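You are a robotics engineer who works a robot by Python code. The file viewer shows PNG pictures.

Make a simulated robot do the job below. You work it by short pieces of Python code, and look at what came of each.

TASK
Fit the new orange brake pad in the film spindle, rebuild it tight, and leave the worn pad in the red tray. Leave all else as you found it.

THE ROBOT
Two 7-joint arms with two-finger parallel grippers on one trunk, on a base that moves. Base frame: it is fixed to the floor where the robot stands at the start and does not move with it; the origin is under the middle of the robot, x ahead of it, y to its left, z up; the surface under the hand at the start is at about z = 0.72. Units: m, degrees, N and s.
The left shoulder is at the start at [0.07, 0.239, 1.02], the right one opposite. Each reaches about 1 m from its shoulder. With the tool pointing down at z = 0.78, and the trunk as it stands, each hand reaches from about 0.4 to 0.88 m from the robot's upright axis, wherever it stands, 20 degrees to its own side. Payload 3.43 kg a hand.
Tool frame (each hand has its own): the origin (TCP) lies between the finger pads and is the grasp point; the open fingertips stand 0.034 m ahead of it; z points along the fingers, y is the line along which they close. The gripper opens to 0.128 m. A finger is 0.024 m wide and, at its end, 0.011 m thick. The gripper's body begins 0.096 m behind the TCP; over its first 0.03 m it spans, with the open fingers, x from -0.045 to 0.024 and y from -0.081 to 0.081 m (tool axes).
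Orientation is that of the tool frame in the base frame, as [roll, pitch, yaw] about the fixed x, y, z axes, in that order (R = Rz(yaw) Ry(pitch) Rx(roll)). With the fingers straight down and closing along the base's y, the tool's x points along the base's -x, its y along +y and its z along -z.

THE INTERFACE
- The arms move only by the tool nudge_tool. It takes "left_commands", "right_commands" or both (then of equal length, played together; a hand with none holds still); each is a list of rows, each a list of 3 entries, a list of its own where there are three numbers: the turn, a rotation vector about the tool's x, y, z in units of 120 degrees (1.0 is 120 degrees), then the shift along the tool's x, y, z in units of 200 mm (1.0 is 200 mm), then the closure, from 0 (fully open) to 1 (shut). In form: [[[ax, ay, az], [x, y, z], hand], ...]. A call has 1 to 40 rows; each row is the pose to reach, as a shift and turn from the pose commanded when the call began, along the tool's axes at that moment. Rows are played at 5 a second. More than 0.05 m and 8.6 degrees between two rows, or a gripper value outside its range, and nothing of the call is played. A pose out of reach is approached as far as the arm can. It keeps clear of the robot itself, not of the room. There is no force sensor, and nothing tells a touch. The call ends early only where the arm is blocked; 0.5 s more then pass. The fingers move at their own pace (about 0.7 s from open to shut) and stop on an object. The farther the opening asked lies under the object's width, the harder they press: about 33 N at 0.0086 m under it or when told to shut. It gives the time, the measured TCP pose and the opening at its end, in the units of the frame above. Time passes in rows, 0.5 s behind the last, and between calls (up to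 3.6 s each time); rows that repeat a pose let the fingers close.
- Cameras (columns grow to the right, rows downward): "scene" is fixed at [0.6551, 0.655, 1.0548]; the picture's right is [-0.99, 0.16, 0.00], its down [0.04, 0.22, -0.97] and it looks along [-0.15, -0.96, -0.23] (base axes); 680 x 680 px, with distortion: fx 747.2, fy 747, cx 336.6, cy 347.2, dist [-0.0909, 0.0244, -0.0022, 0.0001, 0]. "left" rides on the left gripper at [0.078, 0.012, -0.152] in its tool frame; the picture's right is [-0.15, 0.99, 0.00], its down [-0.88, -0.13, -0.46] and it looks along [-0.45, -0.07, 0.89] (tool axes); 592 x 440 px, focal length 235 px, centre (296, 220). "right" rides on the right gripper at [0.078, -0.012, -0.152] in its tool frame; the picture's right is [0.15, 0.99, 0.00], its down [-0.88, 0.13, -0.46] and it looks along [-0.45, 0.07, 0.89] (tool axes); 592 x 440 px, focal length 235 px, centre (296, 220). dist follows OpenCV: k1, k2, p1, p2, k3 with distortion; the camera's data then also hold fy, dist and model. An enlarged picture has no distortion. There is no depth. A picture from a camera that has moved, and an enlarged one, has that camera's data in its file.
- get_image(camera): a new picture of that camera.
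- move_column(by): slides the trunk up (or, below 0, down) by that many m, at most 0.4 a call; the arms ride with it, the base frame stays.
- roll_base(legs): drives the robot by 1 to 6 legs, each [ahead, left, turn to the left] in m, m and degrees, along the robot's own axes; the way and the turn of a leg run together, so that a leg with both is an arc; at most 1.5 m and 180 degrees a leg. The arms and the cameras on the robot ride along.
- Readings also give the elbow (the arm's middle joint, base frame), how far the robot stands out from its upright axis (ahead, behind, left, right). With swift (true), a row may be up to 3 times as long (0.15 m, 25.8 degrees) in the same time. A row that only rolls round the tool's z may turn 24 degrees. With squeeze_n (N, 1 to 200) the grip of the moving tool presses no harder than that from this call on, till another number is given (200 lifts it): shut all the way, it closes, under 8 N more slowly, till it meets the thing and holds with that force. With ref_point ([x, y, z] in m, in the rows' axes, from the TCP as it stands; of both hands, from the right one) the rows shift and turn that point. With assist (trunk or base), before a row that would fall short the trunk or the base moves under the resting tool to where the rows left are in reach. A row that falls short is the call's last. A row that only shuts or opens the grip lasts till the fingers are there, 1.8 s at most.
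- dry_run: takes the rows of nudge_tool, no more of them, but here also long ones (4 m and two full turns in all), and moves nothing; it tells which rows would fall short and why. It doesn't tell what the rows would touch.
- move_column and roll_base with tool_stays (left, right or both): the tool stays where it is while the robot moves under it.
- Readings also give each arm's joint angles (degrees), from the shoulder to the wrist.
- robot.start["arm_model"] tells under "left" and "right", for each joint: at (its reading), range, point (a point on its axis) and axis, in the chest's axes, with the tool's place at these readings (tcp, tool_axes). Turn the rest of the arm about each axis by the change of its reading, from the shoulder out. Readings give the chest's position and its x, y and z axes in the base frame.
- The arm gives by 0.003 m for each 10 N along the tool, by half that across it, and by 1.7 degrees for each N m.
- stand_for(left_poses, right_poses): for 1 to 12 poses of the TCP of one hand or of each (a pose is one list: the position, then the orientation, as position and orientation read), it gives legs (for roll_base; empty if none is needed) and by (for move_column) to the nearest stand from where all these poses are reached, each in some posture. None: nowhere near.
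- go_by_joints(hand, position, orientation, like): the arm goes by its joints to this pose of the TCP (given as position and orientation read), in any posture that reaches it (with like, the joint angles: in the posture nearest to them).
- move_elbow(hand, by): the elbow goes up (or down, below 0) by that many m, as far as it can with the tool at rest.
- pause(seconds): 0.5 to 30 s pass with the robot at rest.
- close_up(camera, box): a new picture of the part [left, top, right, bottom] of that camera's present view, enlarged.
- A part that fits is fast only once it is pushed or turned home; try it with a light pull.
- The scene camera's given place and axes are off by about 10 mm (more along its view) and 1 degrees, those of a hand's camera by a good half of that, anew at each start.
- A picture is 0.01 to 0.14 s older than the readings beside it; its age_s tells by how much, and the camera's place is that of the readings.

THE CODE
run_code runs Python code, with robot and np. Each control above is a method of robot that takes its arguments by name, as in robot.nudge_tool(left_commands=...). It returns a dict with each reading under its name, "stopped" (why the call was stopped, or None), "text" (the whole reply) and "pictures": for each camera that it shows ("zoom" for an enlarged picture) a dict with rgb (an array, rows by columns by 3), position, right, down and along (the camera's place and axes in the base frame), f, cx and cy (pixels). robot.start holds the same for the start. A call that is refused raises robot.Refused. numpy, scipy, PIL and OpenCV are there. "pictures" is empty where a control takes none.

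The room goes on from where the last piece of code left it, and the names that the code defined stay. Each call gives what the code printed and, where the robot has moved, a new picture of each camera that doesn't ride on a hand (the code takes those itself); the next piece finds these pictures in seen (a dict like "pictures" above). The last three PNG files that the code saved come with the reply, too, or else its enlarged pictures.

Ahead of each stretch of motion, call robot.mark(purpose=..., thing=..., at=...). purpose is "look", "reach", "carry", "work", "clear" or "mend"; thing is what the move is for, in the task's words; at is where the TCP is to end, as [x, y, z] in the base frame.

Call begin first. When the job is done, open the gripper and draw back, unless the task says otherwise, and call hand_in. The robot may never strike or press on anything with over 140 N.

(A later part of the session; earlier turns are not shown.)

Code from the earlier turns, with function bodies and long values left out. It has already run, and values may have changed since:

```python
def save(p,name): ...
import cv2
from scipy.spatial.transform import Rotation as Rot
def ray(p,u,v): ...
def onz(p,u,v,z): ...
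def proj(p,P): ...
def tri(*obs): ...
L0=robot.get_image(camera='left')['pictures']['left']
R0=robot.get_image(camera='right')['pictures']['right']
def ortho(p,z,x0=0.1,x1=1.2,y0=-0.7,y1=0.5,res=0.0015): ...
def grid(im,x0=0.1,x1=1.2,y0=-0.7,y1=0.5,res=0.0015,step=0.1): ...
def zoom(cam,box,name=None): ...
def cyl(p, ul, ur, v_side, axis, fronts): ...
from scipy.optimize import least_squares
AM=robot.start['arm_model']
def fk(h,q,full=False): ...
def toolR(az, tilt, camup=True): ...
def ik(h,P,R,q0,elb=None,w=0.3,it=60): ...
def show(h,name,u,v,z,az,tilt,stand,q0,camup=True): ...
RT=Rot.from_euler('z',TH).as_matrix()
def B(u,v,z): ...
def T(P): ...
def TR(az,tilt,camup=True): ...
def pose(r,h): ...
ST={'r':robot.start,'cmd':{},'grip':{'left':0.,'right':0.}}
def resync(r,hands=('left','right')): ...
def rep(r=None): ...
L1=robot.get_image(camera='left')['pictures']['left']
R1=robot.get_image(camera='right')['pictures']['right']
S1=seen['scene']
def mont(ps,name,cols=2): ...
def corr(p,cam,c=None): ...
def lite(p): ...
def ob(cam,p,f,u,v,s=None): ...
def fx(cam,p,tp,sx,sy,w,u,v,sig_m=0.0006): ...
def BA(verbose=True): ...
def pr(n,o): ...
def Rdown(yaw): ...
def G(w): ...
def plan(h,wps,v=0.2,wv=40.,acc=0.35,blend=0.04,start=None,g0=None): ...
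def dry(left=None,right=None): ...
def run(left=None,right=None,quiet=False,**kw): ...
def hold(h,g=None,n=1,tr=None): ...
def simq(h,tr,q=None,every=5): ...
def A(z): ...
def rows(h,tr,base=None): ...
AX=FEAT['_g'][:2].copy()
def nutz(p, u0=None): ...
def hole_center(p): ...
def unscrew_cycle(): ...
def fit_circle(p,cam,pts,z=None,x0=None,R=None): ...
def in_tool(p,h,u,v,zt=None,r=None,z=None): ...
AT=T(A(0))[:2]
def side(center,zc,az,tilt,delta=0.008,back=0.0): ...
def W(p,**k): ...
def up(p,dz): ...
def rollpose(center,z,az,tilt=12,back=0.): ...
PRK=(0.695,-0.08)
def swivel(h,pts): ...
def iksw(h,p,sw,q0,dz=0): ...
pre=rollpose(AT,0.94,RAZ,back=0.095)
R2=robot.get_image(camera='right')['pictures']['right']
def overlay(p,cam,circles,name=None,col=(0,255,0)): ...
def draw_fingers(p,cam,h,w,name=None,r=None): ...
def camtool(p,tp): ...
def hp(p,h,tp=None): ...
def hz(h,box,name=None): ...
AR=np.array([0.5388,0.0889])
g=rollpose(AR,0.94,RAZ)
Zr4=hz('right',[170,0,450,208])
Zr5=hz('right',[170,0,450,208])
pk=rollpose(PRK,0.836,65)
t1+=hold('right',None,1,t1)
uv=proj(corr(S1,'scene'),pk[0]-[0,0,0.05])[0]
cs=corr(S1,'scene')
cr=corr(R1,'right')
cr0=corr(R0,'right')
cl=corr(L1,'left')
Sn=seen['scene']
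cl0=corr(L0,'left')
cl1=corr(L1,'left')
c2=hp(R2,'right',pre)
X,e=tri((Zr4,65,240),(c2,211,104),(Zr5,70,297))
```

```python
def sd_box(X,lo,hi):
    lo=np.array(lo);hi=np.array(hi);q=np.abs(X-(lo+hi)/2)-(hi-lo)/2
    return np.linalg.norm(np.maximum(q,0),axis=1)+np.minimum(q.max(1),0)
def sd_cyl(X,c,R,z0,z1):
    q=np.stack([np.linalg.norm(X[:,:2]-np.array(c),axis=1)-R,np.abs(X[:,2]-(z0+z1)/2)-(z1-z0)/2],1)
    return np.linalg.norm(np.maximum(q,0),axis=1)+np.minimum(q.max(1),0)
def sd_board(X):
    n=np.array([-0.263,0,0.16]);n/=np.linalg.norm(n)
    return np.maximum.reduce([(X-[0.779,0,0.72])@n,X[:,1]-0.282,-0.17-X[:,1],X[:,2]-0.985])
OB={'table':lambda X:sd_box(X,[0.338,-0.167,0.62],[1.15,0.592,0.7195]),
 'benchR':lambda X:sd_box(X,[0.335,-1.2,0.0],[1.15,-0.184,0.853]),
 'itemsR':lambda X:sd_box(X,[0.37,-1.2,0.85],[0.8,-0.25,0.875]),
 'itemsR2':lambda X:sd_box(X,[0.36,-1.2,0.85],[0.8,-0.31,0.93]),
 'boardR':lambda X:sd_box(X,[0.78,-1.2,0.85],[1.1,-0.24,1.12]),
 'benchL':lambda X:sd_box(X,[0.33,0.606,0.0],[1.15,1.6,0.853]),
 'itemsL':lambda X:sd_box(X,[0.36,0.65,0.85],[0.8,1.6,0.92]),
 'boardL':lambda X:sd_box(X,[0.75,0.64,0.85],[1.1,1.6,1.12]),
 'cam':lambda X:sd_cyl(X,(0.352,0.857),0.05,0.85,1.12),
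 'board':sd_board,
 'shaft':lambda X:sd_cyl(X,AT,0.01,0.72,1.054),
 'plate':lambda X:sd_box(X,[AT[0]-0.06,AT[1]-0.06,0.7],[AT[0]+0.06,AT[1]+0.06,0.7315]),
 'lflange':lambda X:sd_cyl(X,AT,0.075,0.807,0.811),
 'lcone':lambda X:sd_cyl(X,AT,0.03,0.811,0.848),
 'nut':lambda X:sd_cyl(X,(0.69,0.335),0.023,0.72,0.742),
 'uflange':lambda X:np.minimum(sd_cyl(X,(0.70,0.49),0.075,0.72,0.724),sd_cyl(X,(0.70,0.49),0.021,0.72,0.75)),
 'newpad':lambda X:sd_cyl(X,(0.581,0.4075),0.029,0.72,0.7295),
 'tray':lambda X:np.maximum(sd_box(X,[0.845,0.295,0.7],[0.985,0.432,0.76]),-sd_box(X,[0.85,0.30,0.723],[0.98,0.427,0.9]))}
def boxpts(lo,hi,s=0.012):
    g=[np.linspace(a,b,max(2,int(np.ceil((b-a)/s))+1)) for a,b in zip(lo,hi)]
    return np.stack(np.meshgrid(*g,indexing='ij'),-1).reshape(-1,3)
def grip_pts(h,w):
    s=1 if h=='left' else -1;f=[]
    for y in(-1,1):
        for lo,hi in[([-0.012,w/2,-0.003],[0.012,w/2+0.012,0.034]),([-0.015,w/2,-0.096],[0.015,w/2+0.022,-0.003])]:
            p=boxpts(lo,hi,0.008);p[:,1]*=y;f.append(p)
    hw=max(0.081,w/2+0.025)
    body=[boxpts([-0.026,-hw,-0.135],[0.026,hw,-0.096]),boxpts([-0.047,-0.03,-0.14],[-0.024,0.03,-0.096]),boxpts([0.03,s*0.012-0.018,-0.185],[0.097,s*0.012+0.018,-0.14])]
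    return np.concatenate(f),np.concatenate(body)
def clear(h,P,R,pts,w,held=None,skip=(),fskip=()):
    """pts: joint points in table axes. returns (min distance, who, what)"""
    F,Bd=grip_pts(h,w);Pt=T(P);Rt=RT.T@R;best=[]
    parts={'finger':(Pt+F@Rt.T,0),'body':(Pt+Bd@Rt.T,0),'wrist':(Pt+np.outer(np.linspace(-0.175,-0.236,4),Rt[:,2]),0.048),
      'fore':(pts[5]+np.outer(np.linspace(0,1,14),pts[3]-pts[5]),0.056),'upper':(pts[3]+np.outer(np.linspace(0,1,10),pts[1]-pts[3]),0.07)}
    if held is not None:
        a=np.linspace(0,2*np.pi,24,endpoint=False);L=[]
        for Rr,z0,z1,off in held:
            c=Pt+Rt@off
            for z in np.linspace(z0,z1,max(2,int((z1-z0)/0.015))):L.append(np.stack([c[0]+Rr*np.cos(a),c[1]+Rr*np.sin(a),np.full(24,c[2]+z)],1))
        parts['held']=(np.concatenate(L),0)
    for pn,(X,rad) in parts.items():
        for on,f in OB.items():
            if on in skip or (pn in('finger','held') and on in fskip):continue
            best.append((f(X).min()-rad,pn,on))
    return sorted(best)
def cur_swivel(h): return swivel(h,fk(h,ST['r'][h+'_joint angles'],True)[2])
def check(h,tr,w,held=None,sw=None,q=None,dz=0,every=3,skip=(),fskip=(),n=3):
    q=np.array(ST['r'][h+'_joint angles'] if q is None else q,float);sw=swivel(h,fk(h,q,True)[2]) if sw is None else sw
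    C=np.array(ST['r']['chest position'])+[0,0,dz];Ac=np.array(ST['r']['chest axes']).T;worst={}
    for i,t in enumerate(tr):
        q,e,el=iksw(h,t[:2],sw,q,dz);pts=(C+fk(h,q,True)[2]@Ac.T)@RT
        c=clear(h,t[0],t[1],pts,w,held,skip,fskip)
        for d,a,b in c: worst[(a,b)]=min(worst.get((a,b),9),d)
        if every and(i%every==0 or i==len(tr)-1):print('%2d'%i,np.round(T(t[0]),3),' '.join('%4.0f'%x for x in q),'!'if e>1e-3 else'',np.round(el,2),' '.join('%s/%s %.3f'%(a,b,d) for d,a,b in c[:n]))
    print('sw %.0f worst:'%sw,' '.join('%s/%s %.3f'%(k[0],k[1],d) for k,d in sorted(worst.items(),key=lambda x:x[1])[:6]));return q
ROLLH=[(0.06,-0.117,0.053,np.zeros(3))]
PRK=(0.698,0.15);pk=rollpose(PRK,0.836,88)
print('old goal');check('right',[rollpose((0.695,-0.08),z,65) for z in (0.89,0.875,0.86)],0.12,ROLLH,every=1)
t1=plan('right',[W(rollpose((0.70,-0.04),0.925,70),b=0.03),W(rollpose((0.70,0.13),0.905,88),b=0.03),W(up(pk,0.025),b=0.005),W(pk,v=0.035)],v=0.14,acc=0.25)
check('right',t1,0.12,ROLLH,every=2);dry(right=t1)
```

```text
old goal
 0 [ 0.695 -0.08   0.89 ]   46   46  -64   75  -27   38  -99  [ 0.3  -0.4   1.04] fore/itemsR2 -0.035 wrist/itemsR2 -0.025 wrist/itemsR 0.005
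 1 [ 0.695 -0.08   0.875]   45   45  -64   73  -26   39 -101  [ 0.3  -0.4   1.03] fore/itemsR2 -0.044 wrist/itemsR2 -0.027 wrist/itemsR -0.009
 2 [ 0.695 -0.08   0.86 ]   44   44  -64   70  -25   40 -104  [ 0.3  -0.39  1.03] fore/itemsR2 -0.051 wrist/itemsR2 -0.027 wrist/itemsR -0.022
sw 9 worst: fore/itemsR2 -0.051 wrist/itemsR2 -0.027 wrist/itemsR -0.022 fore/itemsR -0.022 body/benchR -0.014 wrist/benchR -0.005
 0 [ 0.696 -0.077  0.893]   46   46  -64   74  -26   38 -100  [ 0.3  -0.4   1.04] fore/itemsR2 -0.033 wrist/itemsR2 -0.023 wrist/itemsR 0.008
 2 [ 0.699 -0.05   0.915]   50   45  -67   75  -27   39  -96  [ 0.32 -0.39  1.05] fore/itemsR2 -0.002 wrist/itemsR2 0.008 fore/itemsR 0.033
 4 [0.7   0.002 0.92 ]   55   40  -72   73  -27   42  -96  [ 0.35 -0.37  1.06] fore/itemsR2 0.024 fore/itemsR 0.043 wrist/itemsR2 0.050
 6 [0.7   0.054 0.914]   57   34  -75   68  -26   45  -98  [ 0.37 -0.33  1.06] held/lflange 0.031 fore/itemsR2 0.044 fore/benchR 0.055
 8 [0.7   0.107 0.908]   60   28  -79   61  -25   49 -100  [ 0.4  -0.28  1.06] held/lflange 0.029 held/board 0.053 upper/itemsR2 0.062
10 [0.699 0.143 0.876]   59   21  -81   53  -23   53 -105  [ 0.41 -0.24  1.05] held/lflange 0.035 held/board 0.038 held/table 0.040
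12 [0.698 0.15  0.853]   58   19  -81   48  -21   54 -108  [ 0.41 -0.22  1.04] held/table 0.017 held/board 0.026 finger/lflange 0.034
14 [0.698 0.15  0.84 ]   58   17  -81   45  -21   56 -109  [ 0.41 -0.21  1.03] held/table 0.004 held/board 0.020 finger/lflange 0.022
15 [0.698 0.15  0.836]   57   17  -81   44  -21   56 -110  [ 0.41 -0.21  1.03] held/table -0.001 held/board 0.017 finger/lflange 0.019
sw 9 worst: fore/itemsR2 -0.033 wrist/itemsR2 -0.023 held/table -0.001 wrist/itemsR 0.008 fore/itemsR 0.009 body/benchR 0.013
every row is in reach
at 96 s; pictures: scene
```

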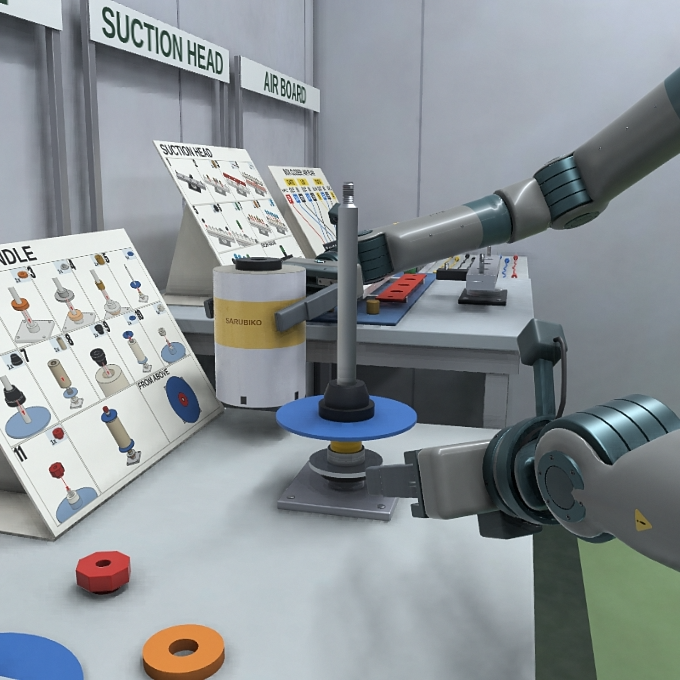

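```python
OB['roll']=lambda X:sd_cyl(X,PRK,0.06,0.72,0.902)
def flpose(center,z,az,back=0.018):
    a=np.radians(az);return B(center[0]-back*np.cos(a),center[1]-back*np.sin(a),z),TR(az,0)
def table_for(h,poses,sws,q0,dz=0,w=0.06,skip=(),fskip=()):
    C=np.array(ST['r']['chest position'])+[0,0,dz];Ac=np.array(ST['r']['chest axes']).T;rg=np.array(AM[h]['range'])
    for sw in sws:
        q=np.array(q0,float);s=''
        for p in poses:
            q,e,el=iksw(h,p,sw,q,dz);pts=(C+fk(h,q,True)[2]@Ac.T)@RT
            c=clear(h,p[0],p[1],pts,w,None,skip,fskip)
            c=[x for x in c if x[1] not in('finger','body') or x[2] not in('table','plate')][0]
            qq=q.copy();qq[[4,6]]=(qq[[4,6]]+180)%360-180
            s+=' |'+' '.join('%4.0f'%x for x in qq[[1,3,4,5,6]])+('!' if e>1e-3 else ' ')+'%s/%s %.3f'%(c[1][:4],c[2][:7],c[0])
        print('  sw',sw,s)
print('RIGHT flange grasp (j2 j4 j5 j6 j7)')
for az in [25,35,45,55,65]:
    print('az',az);table_for('right',[flpose(AT,z,az) for z in(0.793,0.93,1.07)],[0,25,50],[30,35,-70,100,-90,-20,-60],fskip=('shaft','lflange','lcone'),skip=('lflange',))
```

```text
RIGHT flange grasp (j2 j4 j5 j6 j7)
az 25
  sw 0  |  31  103  -65  -71  -62 fore/benchR -0.013 |  36  125  -52  -76  -77 uppe/itemsR2 0.028 |  37  141  -34  -83  -88 uppe/itemsR2 0.100
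  sw 25  |  33  103  -74  -51  -71 fore/benchR 0.022 |  37  125  -52  -57  -93 fore/benchR 0.046 |  37  141  -30  -69 -110 uppe/itemsR2 0.010
  sw 50  |  26  103  -81  -30  -78 fore/table 0.024 |  29  125  -45  -38 -115 fore/benchR 0.067 |  27  141  -21  -59 -135 uppe/benchR 0.060
az 35
  sw 0  |  37  102  -75  -54  -57 fore/benchR -0.026 |  43  123  -56  -57  -75 fore/itemsR2 0.030 |  45  140  -34  -63  -87 uppe/itemsR2 0.104
  sw 25  |  36  102  -84  -33  -62 fore/benchR 0.009 |  41  123  -50  -37  -94 fore/benchR 0.040 |  42  140  -22  -51 -113 uppe/itemsR2 0.038
  sw 50  |  26  102  -98  -12  -61 fore/table 0.018 |  29  123  -23  -22 -133 fore/benchR 0.050 |  29  140   -2  -46 -146 uppe/benchR 0.080
az 45
  sw 0  |  40   99  -90  -39  -44 fore/benchR -0.045 |  47  121  -63  -39  -67 fore/itemsR2 0.027 |  51  136  -35  -43  -84 body/shaft 0.104
  sw 25  |  36   99 -110  -19  -37 fore/benchR -0.018 |  43  121  -45  -19  -96 fore/benchR 0.030 |  45  136   -8  -34 -122 uppe/itemsR2 0.059
  sw 50  |  26   99  -32    9 -127 fore/benchR 0.007 |  29  121   32  -15  175 fore/benchR 0.028 |  30  136   24  -37 -165 fore/benchR 0.081
az 55
  sw 0  |  41   95 -114  -30  -21 fore/benchR -0.061 |  49  116  -80  -23  -49 fore/itemsR2 0.017 |  54  131  -40  -25  -77 body/shaft 0.104
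  sw 25  |  36   95 -166  -16   20 fore/benchR -0.045 |  43  116  170    2   51 fore/benchR 0.025 |  47  131 -162   19   36 fore/itemsR2 0.059
  sw 50  |  25   95  -55   24 -104 fore/benchR -0.026 |  29  116 -100   23  -49 fore/benchR 0.010 |  31  131 -127   35   -8 fore/itemsR2 0.064
az 65
  sw 0  |  41   89 -145  -30   11 fore/benchR -0.066 |  50  111 -124  -17   -3 fore/itemsR2 0.010 |  55  125  -71  -10  -44 body/shaft 0.104
  sw 25  |  36   89  162  -27   52 fore/benchR -0.075 |  43  110  132  -14   91 fore/itemsR2 0.010 |  48  125   77  -15  162 fore/itemsR2 0.054
  sw 50  |  24   89  -58   39 -100 fore/benchR -0.055 |  29  111  -81   35  -65 fore/benchR 0.003 |  32  125 -101   39  -29 fore/itemsR2 0.042
at 96 s; pictures: none, as the robot has not moved
```

```python
PAD=(0.581,0.4075)
qL=[20,30,-45,110,70,-40,130.]
for dz in [0,-0.15]:
    print('==== dz',dz)
    for az in [-70,-80,-90]:
        print('spindle az',az);table_for('left',[side(AT,z,az,22) for z in(0.745,0.92,1.07)],[10,35,60],qL,dz,fskip=('shaft',),skip=('lflange','lcone'))
    print('pad az -10 -25 -40');table_for('left',[side(PAD,0.7205,az,22) for az in(-40,-25,-10)][::-1],[10,35,60,85],qL,dz,fskip=('newpad',))
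print('tray az -10 -25 -40')
for dz in [-0.15,-0.25]: table_for('left',[side((0.91,0.365),0.724,az,38) for az in(-10,-25,-40)],[10,35,60,85],[60,0,-45,50,70,-40,130.],dz,fskip=('tray',))
```

```text
==== dz 0
spindle az -70
  sw 10  |  35   95  101   -7  125 uppe/itemsL 0.041 |  41  116   54  -20 -173 fing/roll 0.069 |  43  125   61  -30 -162 uppe/cam 0.104
  sw 35  |  29   95   84  -28  128 fing/roll 0.060 |  34  116   65  -40  164 uppe/itemsL 0.051 |  34  125   67  -52 -178 uppe/itemsL 0.056
  sw 60  |  17   95   74  -47  122 fing/roll 0.060 |  19  116   64  -61  151 fing/roll 0.069 |  19  125   65  -74  171 uppe/benchL 0.075
spindle az -80
  sw 10  |  33   88  129  -21   95 uppe/itemsL 0.042 |  40  109   97  -23  143 fing/roll 0.064 |  43  118   93  -29  164 uppe/cam 0.107
  sw 35  |  28   88   99  -39  111 body/roll 0.050 |  33  109   85  -45  144 uppe/itemsL 0.045 |  34  118   85  -52  163 uppe/itemsL 0.062
  sw 60  |  16   88   83  -58  111 body/roll 0.050 |  19  109   76  -67  139 fing/roll 0.064 |  19  118   77  -75  159 uppe/benchL 0.079
spindle az -90
  sw 10  |  30   80  135  -35   86 body/roll 0.028 |  38  101  120  -33  118 fing/roll 0.061 |  41  110  118  -36  137 body/shaft 0.119
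  sw 35  |  25   80  107  -50  100 body/roll 0.028 |  31  101   99  -53  128 uppe/itemsL 0.045 |  32  110  100  -57  147 uppe/itemsL 0.074
  sw 60  |  15   80   88  -68  102 body/roll 0.028 |  18  101   85  -74  129 fing/roll 0.061 |  18  110   88  -79  149 uppe/benchL 0.092
pad az -10 -25 -40
  sw 10  |  49  105  142   36   90 fing/uflange 0.034 |  50  100  151   11   75 fore/benchL 0.009 |  50   92  125  -12   97 fore/benchL -0.035
  sw 35  |  36  105  -18  -25 -128 fing/uflange 0.034 |  36  100   50  -17  161 fore/benchL 0.028 |  36   92   93  -31  115 fore/benchL -0.021
  sw 60  |  19  105   18  -25  180 fing/uflange 0.034 |  19  100   61  -35  134 fing/uflange 0.029 |  21   92   79  -51  113 fore/benchL -0.010
  sw 85  |   2  105   38  -36  142 fing/uflange 0.034 |   2  100   59  -53  119 fing/uflange 0.029 |   5   92   67  -70  106 fore/benchL -0.010
==== dz -0.15
spindle az -70
  sw 10  |  41  114   55  -18 -176 uppe/benchL -0.025 |  43  125   61  -30 -162 uppe/itemsL 0.010 |  42  125   79  -37 -160 uppe/cam 0.106
  sw 35  |  33  114   66  -38  160 uppe/benchL 0.007 |  34  125   67  -52 -178 uppe/benchL -0.040 |  32  125   76  -60 -167 uppe/itemsL 0.024
  sw 60  |  19  114   64  -59  147 fore/table 0.010 |  19  125   65  -74  171 uppe/table 0.002 |  17  125   71  -83 -174 uppe/benchL 0.065
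spindle az -80
  sw 10  |  40  107   99  -22  138 uppe/itemsL -0.025 |  43  118   93  -29  164 uppe/itemsL 0.015 |  42  117  104  -35  172 uppe/cam 0.108
  sw 35  |  32  107   86  -44  140 uppe/benchL -0.006 |  34  118   85  -52  163 uppe/benchL -0.033 |  33  117   92  -58  176 uppe/itemsL 0.026
  sw 60  |  19  107   76  -66  135 fore/table 0.002 |  19  118   77  -75  159 uppe/table 0.009 |  17  117   83  -82  175 uppe/benchL 0.062
spindle az -90
  sw 10  |  37   99  121  -33  114 uppe/itemsL -0.020 |  41  110  118  -36  137 uppe/itemsL 0.022 |  40  110  125  -41  147 uppe/itemsL 0.116
  sw 35  |  30   99   99  -52  125 uppe/benchL -0.014 |  32  110  100  -57  147 uppe/benchL -0.019 |  32  110  106  -61  160 uppe/itemsL 0.036
  sw 60  |  17   99   85  -73  126 fore/table -0.002 |  18  110   88  -79  149 uppe/table 0.021 |  17  110   93  -83  163 uppe/benchL 0.068
pad az -10 -25 -40
  sw 10  |  58  126  -14  -49 -107 fore/benchL 0.028 |  60  121    7  -26 -131 fore/benchL -0.002 |  61  112   73  -17  162 fore/benchL -0.049
  sw 35  |  42  126    2  -46 -140 fing/uflange 0.034 |  42  121   37  -35 -174 fore/benchL 0.019 |  44  112   74  -39  148 fore/benchL -0.032
  sw 60  |  23  126   17  -50 -172 fing/uflange 0.034 |  23  121   47  -52  160 fing/uflange 0.029 |  25  112   70  -60  139 fore/benchL -0.010
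  sw 85  |   3  126   26  -59  161 fing/uflange 0.034 |   5  121   48  -69  142 fing/uflange 0.029 |   8  112   62  -81  129 fore/benchL -0.010
tray az -10 -25 -40
  sw 10  |  27   59   45  -34 -144 body/board 0.019 |  28   51   79  -29  173 body/tray 0.033 |  23   33  117  -39  125 body/tray 0.029
  sw 35  |  23   59   36  -43 -160 body/board 0.019 |  24   51   63  -40  166 body/tray 0.033 |  20   33   91  -46  128 body/tray 0.029
  sw 60  |  14   59   26  -50 -176 body/board 0.019 |  16   51   48  -50  156 body/tray 0.033 |  15   33   69  -54  126 body/tray 0.029
  sw 85  |   4   59   15  -55  168 body/board 0.019 |   7   51   33  -58  145 body/tray 0.033 |   9   33   48  -61  121 body/tray 0.029
  sw 10  |  30   66   50  -43 -144 uppe/benchL 0.006 |  32   59   76  -37 -179 uppe/benchL 0.005 |  29   45  108  -42  140 uppe/benchL 0.023
  sw 35  |  25   66   39  -54 -159 uppe/benchL 0.008 |  27   59   61  -49  174 uppe/benchL -0.002 |  25   45   84  -53  142 uppe/benchL 0.013
  sw 60  |  16   66   27  -62 -174 uppe/table 0.001 |  18   59   46  -60  164 uppe/table 0.018 |  18   45   63  -63  138 body/tray 0.029
  sw 85  |   4   66   14  -67  171 uppe/table -0.022 |   7   59   30  -69  152 uppe/table -0.003 |  10   45   43  -71  132 body/tray 0.029
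at 96 s; pictures: none, as the robot has not moved
```

```python
robot.mark(purpose='mend',thing='film roll: to a place clear of the higher bench',at=pk[0].tolist())
t1=plan('right',[W(rollpose((0.70,-0.04),0.925,70),b=0.03),W(rollpose((0.70,0.13),0.905,88),b=0.03),W(up(pk,0.025),b=0.005),W(up(pk,0.005),v=0.035)],v=0.14,acc=0.25)
r=run(right=t1)
uv=proj(corr(S1,'scene'),pk[0]-[0,0,0.05])[0];print(uv)
Zs17=zoom('scene',[uv[0]-95,uv[1]-110,uv[0]+95,uv[1]+80])
P,R=ST['cmd']['right']
overlay(Zs17,'scene',[(*P[:2],P[2]-0.117,0.06),(*P[:2],P[2]+0.053,0.06)],'c.png')
Sn=seen['scene'];Sn=robot.get_image(camera='scene')['pictures']['scene']
Zr7=hz('right',[170,0,450,208],'a.png')
```

```text
t 99.9 stopped None chest [0.0338, 0.1185, 1.2517] base [0.0242, 0.1183, -21.5]
  left T [0.4333 0.2358 0.81  ] err mm [-1.7 -0.1  1.1] deg [ 0.2 -0.1  0.3] w 0.0638 q [3.9, 48.3, -46.1, 121.3, 42.7, -17.9, 170.9] elb [0.08 0.67 0.95]
  right T [0.6979 0.1515 0.8414] err mm [-0.1  1.5  0.4] deg [-0.4 -0.1 -0.2] w 0.1193 q [53.8, 17.8, -70.9, 47.8, -33.1, 55.9, -103.9] elb [ 0.4  -0.22  1.01]
[185.0765 440.1853]
at 100 s; pictures: scene, c.png, a.png
```

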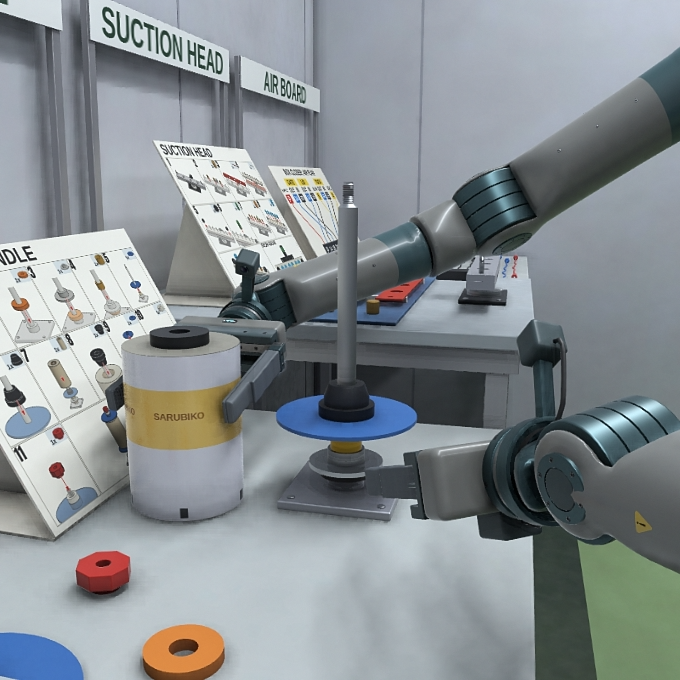

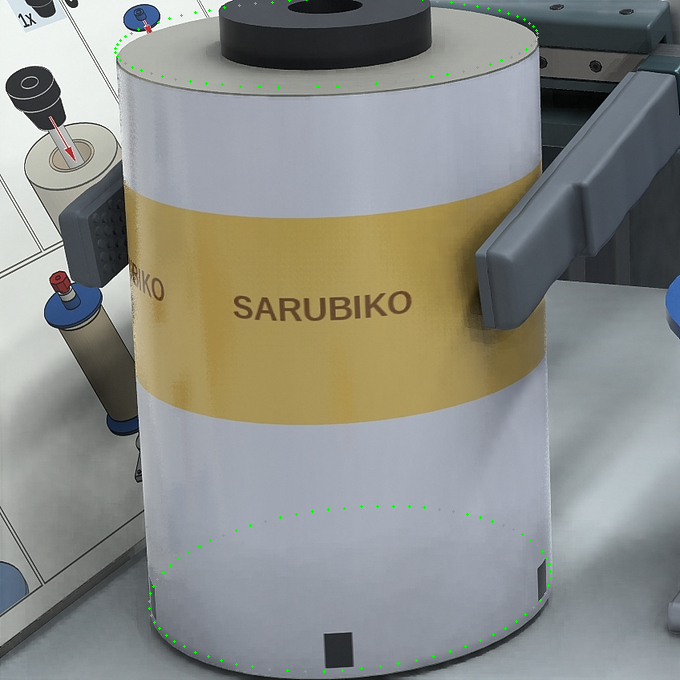

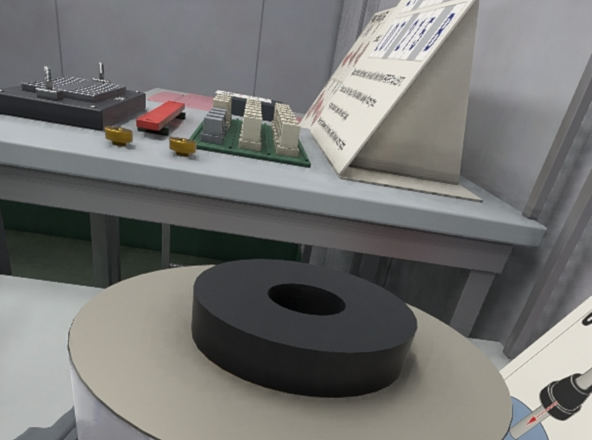

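```python
t1=plan('right',[W(up(pk,0.0008))],v=0.02,acc=0.1);t1+=hold('right',None,1,t1)
r=run(right=t1,quiet=True);Za=hz('right',[170,0,450,208])
robot.mark(purpose='clear',thing='film roll',at=rollpose((0.697,0.12),0.96,88)[0].tolist())
r=run(right=hold('right',0.0,1));ROLL_PARK=ST['cmd']['right'];Zb=hz('right',[170,0,450,208]);ROLL_PARK_PIC=Zb
mont([Za,Zb],'a.png')
print('swivel',cur_swivel('right'))
FAZ=22
fpre=flpose(AT,0.793,FAZ,back=0.13)
wps=[W(rollpose((0.697,0.125),0.96,88),v=0.14,b=0.03),W(rollpose((0.66,-0.03),1.0,70),g=G(0.08),b=0.06),W(rollpose((0.47,-0.06),0.97,45,6),g=G(0.066),b=0.06),W(up(fpre,0.06),b=0.03),W(fpre,v=0.1)]
t1=plan('right',wps,v=0.2);print(len(t1));dry(right=t1)
simq('right',t1,every=3);
```

```text
t 102.6 stopped None chest [0.03, 0.1183, 1.2515] base [0.0242, 0.1183, -21.5]
  left T [0.4328 0.2357 0.8102] err mm [-2.2 -0.2  1.3] deg [ 0.2 -0.1  0.3] w 0.0638 q [4.1, 48.3, -46.2, 121.1, 42.8, -17.8, 170.8] elb [0.08 0.67 0.95]
  right T [0.6965 0.1518 0.839 ] err mm [-1.5  1.8  2.2] deg [-0.3 -0.1 -0.2] w 0.1282 q [53.6, 17.2, -70.7, 46.6, -33.1, 56.5, -104.4] elb [ 0.4  -0.21  1.01]
swivel 19.560082859652805
22
every row is in reach
0 [0.698 0.149 0.843] err 0.000 mar 39 [  54.   16.  -69.   44.  -34.   58. -104.] [ 0.4  -0.2   1.01]
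3 [0.697 0.134 0.914] err 0.000 mar 46 [ 56.  23. -68.  59. -38.  54. -93.] [ 0.4  -0.25  1.04]
6 [0.684 0.071 0.974] err 0.000 mar 58 [ 56.  35. -65.  77. -41.  45. -83.] [ 0.37 -0.34  1.06]
9 [ 0.637 -0.027  0.994] err 0.000 mar 46 [ 47.  53. -61.  98. -43.  28. -76.] [ 0.27 -0.44  1.07]
12 [ 0.527 -0.051  0.979] err 0.000 mar 21 [ 28.  65. -57. 123. -47.  -2. -76.] [ 0.17 -0.49  1.08]
15 [ 0.447 -0.016  0.919] err 0.000 mar 12 [  9.  56. -61. 132. -60. -33. -85.] [ 0.11 -0.45  0.99]
18 [0.418 0.039 0.838] err 0.000 mar 24 [ -1.  38. -63. 120. -79. -46. -84.] [ 0.07 -0.36  0.9 ]
21 [0.417 0.041 0.793] err 0.000 mar 32 [ -1.  36. -64. 112. -87. -46. -75.] [ 0.06 -0.34  0.89]
at 103 s; pictures: scene, a.png
```

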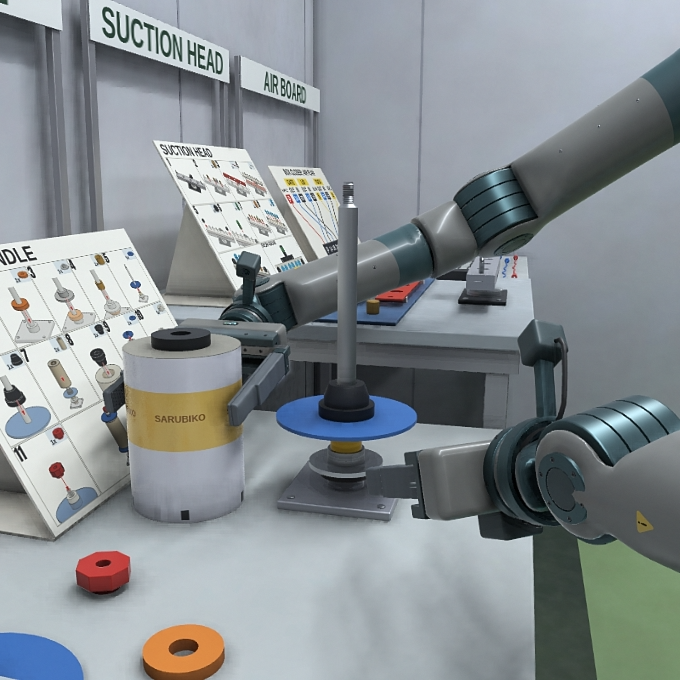

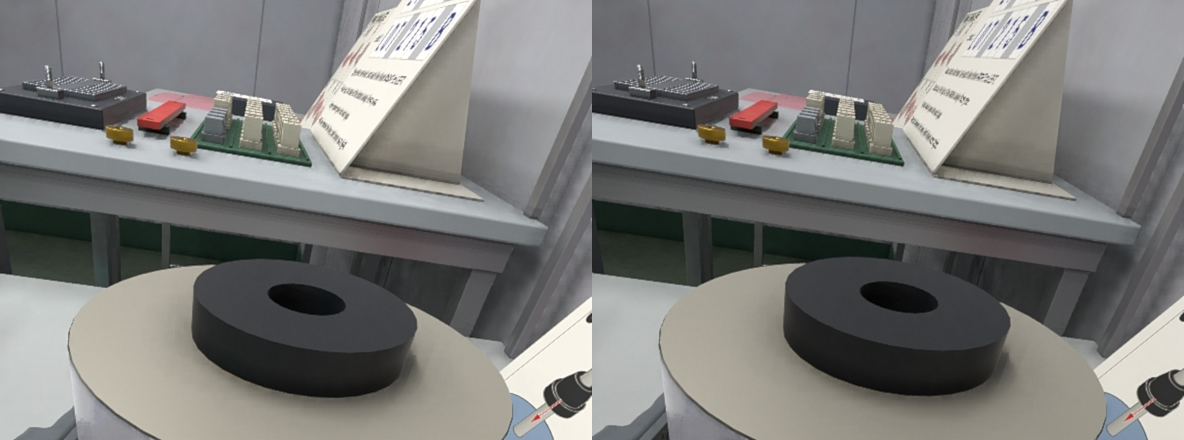

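```python
wps=[W(rollpose((0.697,0.125),0.96,88),v=0.14,b=0.03),W(rollpose((0.66,-0.03),1.01,70),g=G(0.08),b=0.06),W(rollpose((0.47,-0.06),0.99,45,6),g=G(0.066),b=0.06),W(up(fpre,0.11))]
t1=plan('right',wps,v=0.2)
check('right',t1[:4],0.128,every=0);check('right',t1[4:12],0.10,every=0)
for sw in (10,20,35): check('right',t1[13:],0.066,every=0,sw=sw,q=[15,56,-61,130,-60,-30,-85])
dry(right=t1)
```

```text
sw 20 worst: finger/roll 0.004 finger/lflange 0.023 body/lflange 0.027 body/roll 0.030 finger/lcone 0.042 fore/benchR 0.044
sw 20 worst: finger/roll 0.023 fore/itemsR2 0.044 upper/itemsR2 0.055 finger/shaft 0.061 body/roll 0.069 wrist/itemsR2 0.078
sw 10 worst: upper/itemsR2 0.050 fore/itemsR2 0.064 upper/benchR 0.077 body/benchR 0.079 finger/lcone 0.083 wrist/itemsR2 0.084
sw 20 worst: fore/itemsR2 0.069 body/benchR 0.079 finger/lcone 0.083 wrist/itemsR2 0.084 finger/lflange 0.084 wrist/benchR 0.085
sw 35 worst: fore/itemsR2 0.071 body/benchR 0.079 finger/lcone 0.083 wrist/itemsR2 0.084 finger/lflange 0.084 wrist/benchR 0.085
every row is in reach
at 103 s; pictures: scene
```

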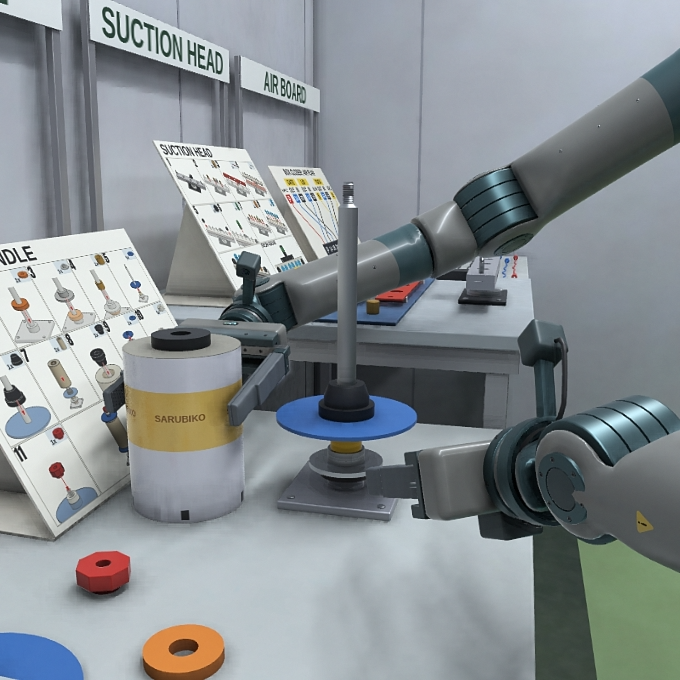

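```python
robot.mark(purpose='reach',thing='lower blue flange with the lower cone',at=flpose(AT,0.793,FAZ)[0].tolist())
r=run(right=t1);print('swivel',cur_swivel('right'))
R3=hp(robot.get_image(camera='right')['pictures']['right'],'right');save(R3,'a.png')
Zs18=zoom('scene',[230,250,430,350],'b.png')
Zr8=hz('right',[190,110,400,266])
overlay(Zr8,'fix',[(*AX,0.811,0.075),(*AX,0.823,0.03),(*AX,0.848,0.019)],'c.png')
```

```text
t 106.8 stopped None chest [0.0295, 0.1182, 1.2494] base [0.0241, 0.1183, -21.5]
  left T [0.4323 0.2359 0.8091] err mm [-2.7 -0.   0.2] deg [ 0.1 -0.1  0.1] w 0.0638 q [4.3, 48.3, -46.2, 121.2, 43.0, -18.1, 171.0] elb [0.09 0.67 0.95]
  right T [0.4175 0.0386 0.9034] err mm [ 0.4 -1.9  0.4] deg [ 0.1 -0.2 -0.1] w 0.0656 q [0.3, 39.2, -62.0, 132.0, -67.5, -48.8, -97.8] elb [ 0.07 -0.37  0.9 ]
swivel 43.320016624146795
at 107 s; pictures: scene, a.png, b.png, c.png
```

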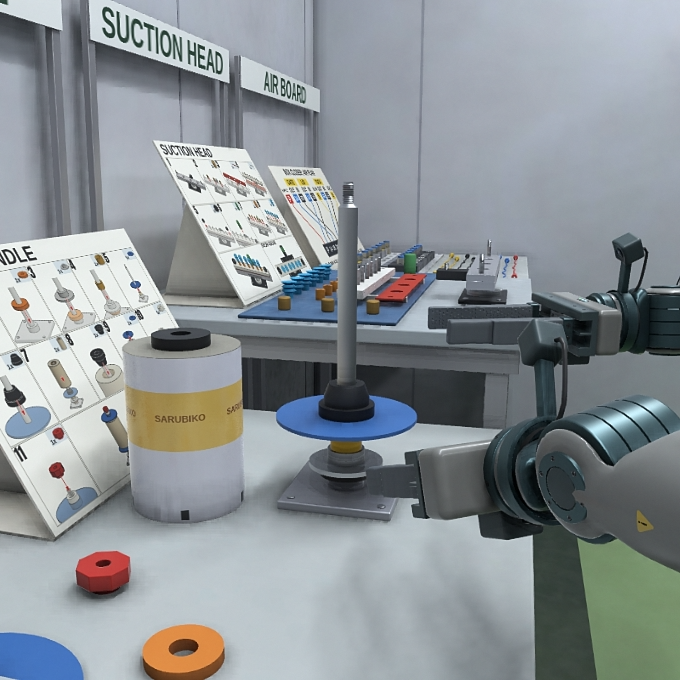

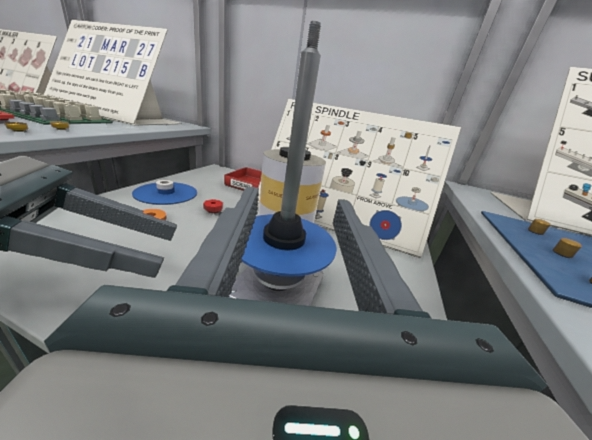

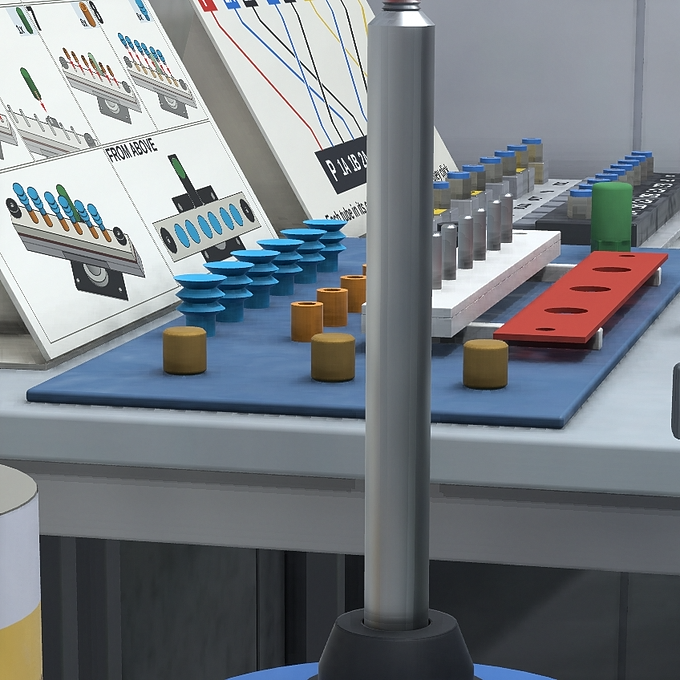

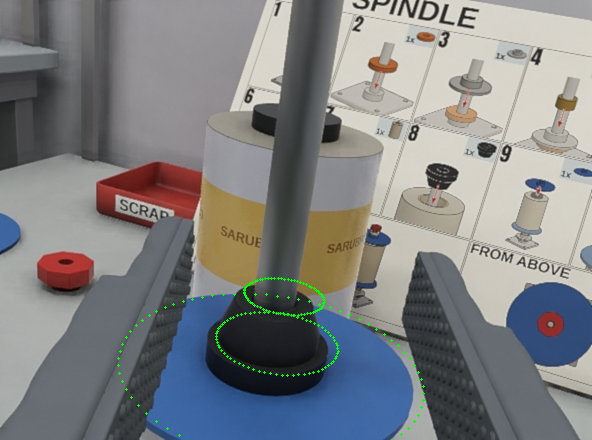

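```python
cs=corr(Zs18,'scene')
for uvR,uvS in [((255,191),(486,343)),((252,222),(333,337)),((250,250),(185,330))]:
    a=onz(corr(R1,'right'),*uvR,0.871);print('peg then',T(a),'would show at',proj(cs,a)[0],'shows at',uvS)
Zr9=hz('right',[235,195,335,270]);Zr10=hz('right',[265,10,365,85])
SH=lambda c=AX:[(*c,1.0535,0.005),(*c,1.0285,0.01),(*c,1.0325,0.006)]
mont([overlay(Zr9,'fix',[(*AX,0.811,0.03),(*AX,0.823,0.03),(*AX,0.848,0.019)]),overlay(Zr10,'fix',SH()),Zr9,Zr10],'a.png')
Zs19=zoom('scene',[410,270,520,380]);r0=dict(ST['r'])
def fake(h,tp=None):
    P,R=tp or ST['cmd'][h];return {h+'_position':P,h+'_orientation':Rot.from_matrix(R).as_euler('xyz',degrees=True)}
draw_fingers(Zs19,'scene','right',0.0656,'b.png',r=fake('right'));
```

```text
peg then [ 0.5784 -0.262   0.871 ] would show at [490.9167 352.2969] shows at (486, 343)
peg then [ 0.6468 -0.2625  0.871 ] would show at [342.7573 345.0331] shows at (333, 337)
peg then [ 0.7167 -0.2616  0.871 ] would show at [194.5344 338.3355] shows at (185, 330)
solution.py:74: UserWarning: Gimbal lock detected. Setting third angle to zero since it is not possible to uniquely determine all angles.
at 107 s; pictures: a.png, b.png
```

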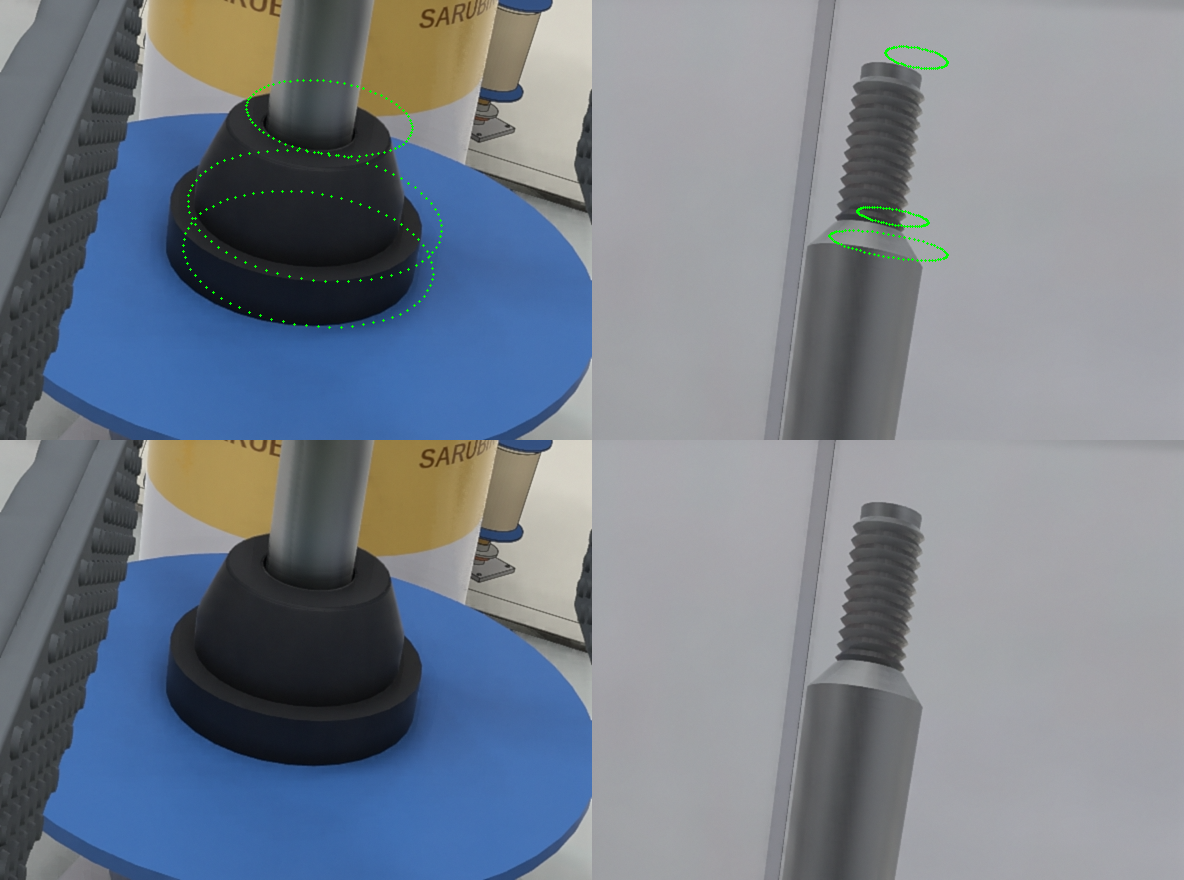

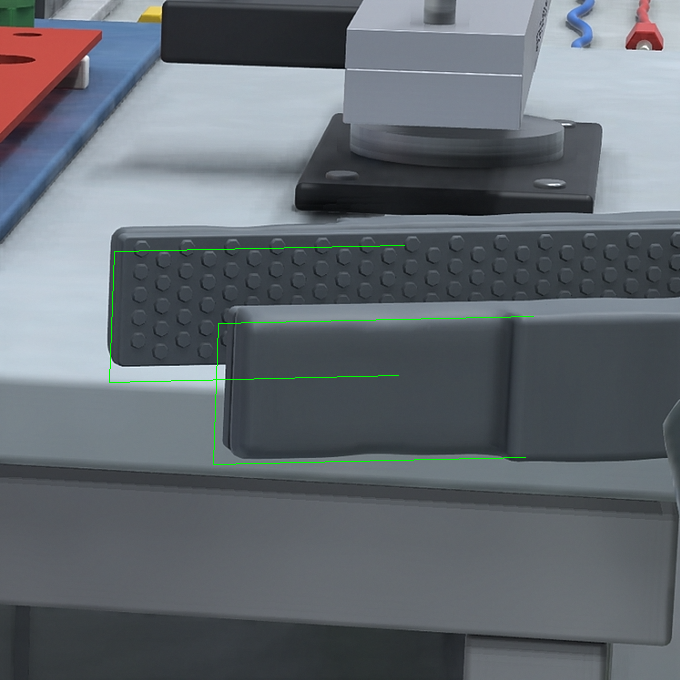

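```python
import warnings;warnings.filterwarnings('ignore')
def fit_tool(h,hand_obs=(),scene_obs=(),w=0.066,rot_sd=0.25,tr_sd=0.004,verbose=True):
    """hand_obs: (pic,world point,u,v); scene_obs: (pic,sx,sy,u,v) pad corners. Returns true-minus-commanded shift and turn."""
    P,R=ST['cmd'][h]
    def f(x):
        tp=(P+x[:3],Rot.from_rotvec(x[3:]).as_matrix()@R);o=[]
        for p,X,u,v in hand_obs: o+=list((proj(hp(p,h,tp),X)[0]-[u,v])/(p['f']*0.0015))
        for p,sx,sy,u,v in scene_obs: o+=list((proj(corr(p,'scene'),tp[0]+tp[1]@np.array([sx*0.012,sy*(w/2+0.0012),0.034]))[0]-[u,v])/(p['f']*0.0007))
        return np.r_[o,x[:3]/tr_sd,x[3:]/np.radians(rot_sd)]
    s=least_squares(f,np.zeros(6),x_scale=1e-3)
    if verbose: print('shift T mm',np.round(T(s.x[:3])*1e3,1),'turn deg',np.round(np.degrees(T(s.x[3:])),2),'res',np.round(s.fun[:-6],1))
    return s.x
def rebase(h,x,rot=False):
    P,R=ST['cmd'][h];ST['cmd'][h]=(P+x[:3],Rot.from_rotvec(x[3:]).as_matrix()@R if rot else R)
x=fit_tool('right',[(Zr10,A(1.0535),299,71),(Zr10,A(1.0285),272.5,256),(Zr9,A(0.823),296,218)],[(Zs19,1,1,112,231),(Zs19,-1,1,110,365),(Zs19,1,-1,227,308)],w=0.0656)
rebase('right',x)
FG=flpose(AT,0.7925,FAZ)
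fpre=flpose(AT,0.7925,FAZ,back=0.128)
t1=plan('right',[W(up(fpre,0.0),b=0.012),W(FG,v=0.07)],v=0.12,acc=0.25)
for sw in (30,43,55): check('right',t1,0.066,every=0,sw=sw,fskip=())
check('right',t1,0.066,every=2);dry(right=t1)
```

```text
shift T mm [ 0.4 -4.2  2.1] turn deg [-0.11 -0.05  0.07] res [ 0.   0.5 -0.2  0.9  0.6 -2.2  0.7  1.2 -0.   0.1 -2.5 -0.6]
sw 30 worst: finger/lflange -0.000 finger/lcone 0.007 finger/shaft 0.023 wrist/table 0.025 fore/table 0.025 body/table 0.026
sw 43 worst: finger/lflange -0.000 finger/lcone 0.007 finger/shaft 0.023 wrist/table 0.025 fore/table 0.025 body/table 0.026
sw 55 worst: finger/lflange -0.000 finger/lcone 0.007 finger/shaft 0.023 wrist/table 0.025 fore/table 0.025 body/table 0.026
 0 [0.418 0.037 0.901]   -0   39  -61  131  -67  -47  -97  [ 0.07 -0.36  0.9 ] finger/lflange 0.082 finger/lcone 0.082 finger/shaft 0.091
 2 [0.418 0.038 0.866]   -1   38  -62  125  -73  -46  -90  [ 0.07 -0.36  0.9 ] finger/lflange 0.050 finger/lcone 0.071 finger/shaft 0.091
 4 [0.419 0.04  0.821]   -1   37  -63  117  -81  -46  -81  [ 0.07 -0.35  0.89] finger/lflange 0.025 body/table 0.054 finger/lcone 0.070
 6 [0.432 0.047 0.792]    1   35  -64  111  -85  -45  -76  [ 0.08 -0.34  0.88] finger/lflange 0.012 body/table 0.026 finger/plate 0.049
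 8 [0.456 0.056 0.792]    4   33  -64  109  -82  -44  -77  [ 0.09 -0.33  0.88] finger/lflange 0.003 body/table 0.026 finger/lcone 0.034
10 [0.481 0.066 0.792]    6   31  -64  107  -80  -43  -77  [ 0.11 -0.31  0.87] finger/lflange -0.000 finger/lcone 0.014 body/table 0.026
12 [0.506 0.076 0.792]    9   29  -64  104  -78  -42  -78  [ 0.13 -0.3   0.87] finger/lflange -0.000 finger/lcone 0.007 finger/shaft 0.023
14 [0.521 0.082 0.792]   11   28  -64  103  -77  -41  -78  [ 0.14 -0.29  0.87] finger/lflange -0.000 finger/lcone 0.007 finger/shaft 0.023
sw 43 worst: finger/lflange -0.000 finger/lcone 0.007 finger/shaft 0.023 wrist/table 0.025 fore/table 0.025 body/table 0.026
every row is in reach
at 107 s; pictures: scene
```

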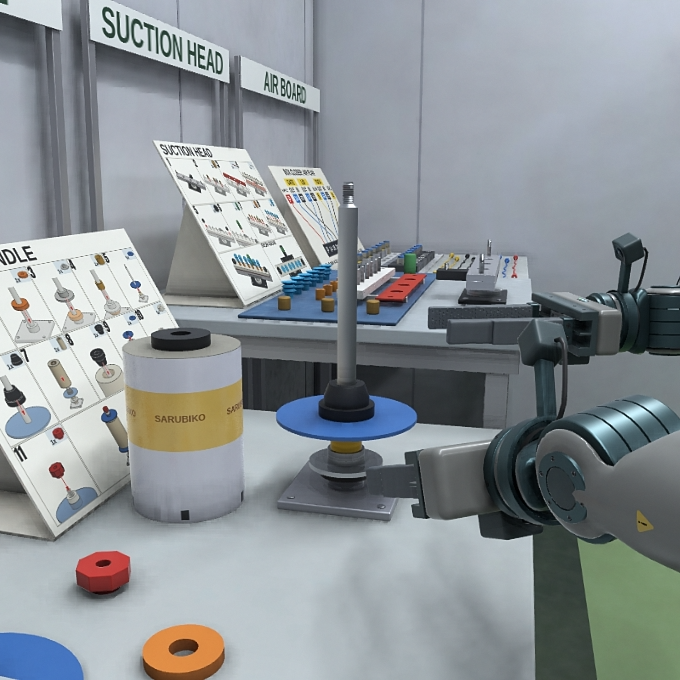

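```python
fpre2=flpose(AT,0.7925,FAZ,back=0.113)
t1=plan('right',[W(up(fpre,0.004),b=0.012),W(fpre2,v=0.07)],v=0.12,acc=0.25)
r=run(right=t1);print('swivel',cur_swivel('right'))
Zs20=zoom('scene',[375,385,485,495])
mont([draw_fingers(Zs20,'scene','right',0.0656,r=fake('right')),Zs20],'b.png')
Zr11=hz('right',[200,90,400,240])
mont([overlay(Zr11,'fix',[(*AX,0.811,0.03),(*AX,0.823,0.03),(*AX,0.811,0.075),(*AX,0.807,0.075)]),Zr11],'a.png')
Zl14=hz('left',[215,60,455,240],'c.png')
```

```text
t 109.2 stopped None chest [0.0296, 0.1183, 1.2499] base [0.0242, 0.1183, -21.5]
  left T [0.4322 0.236  0.8091] err mm [-2.7  0.1  0.2] deg [ 0.1 -0.1  0.2] w 0.0638 q [4.3, 48.3, -46.2, 121.1, 43.0, -18.1, 170.9] elb [0.09 0.67 0.95]
  right T [0.4332 0.053  0.7923] err mm [ 0.3  6.1 -0.2] deg [ 0.1 -0.2  0. ] w 0.0656 q [-0.4, 33.7, -62.9, 111.1, -85.7, -44.3, -76.1] elb [ 0.07 -0.33  0.88]
swivel 46.5072248292378
at 109 s; pictures: scene, b.png, a.png, c.png
```

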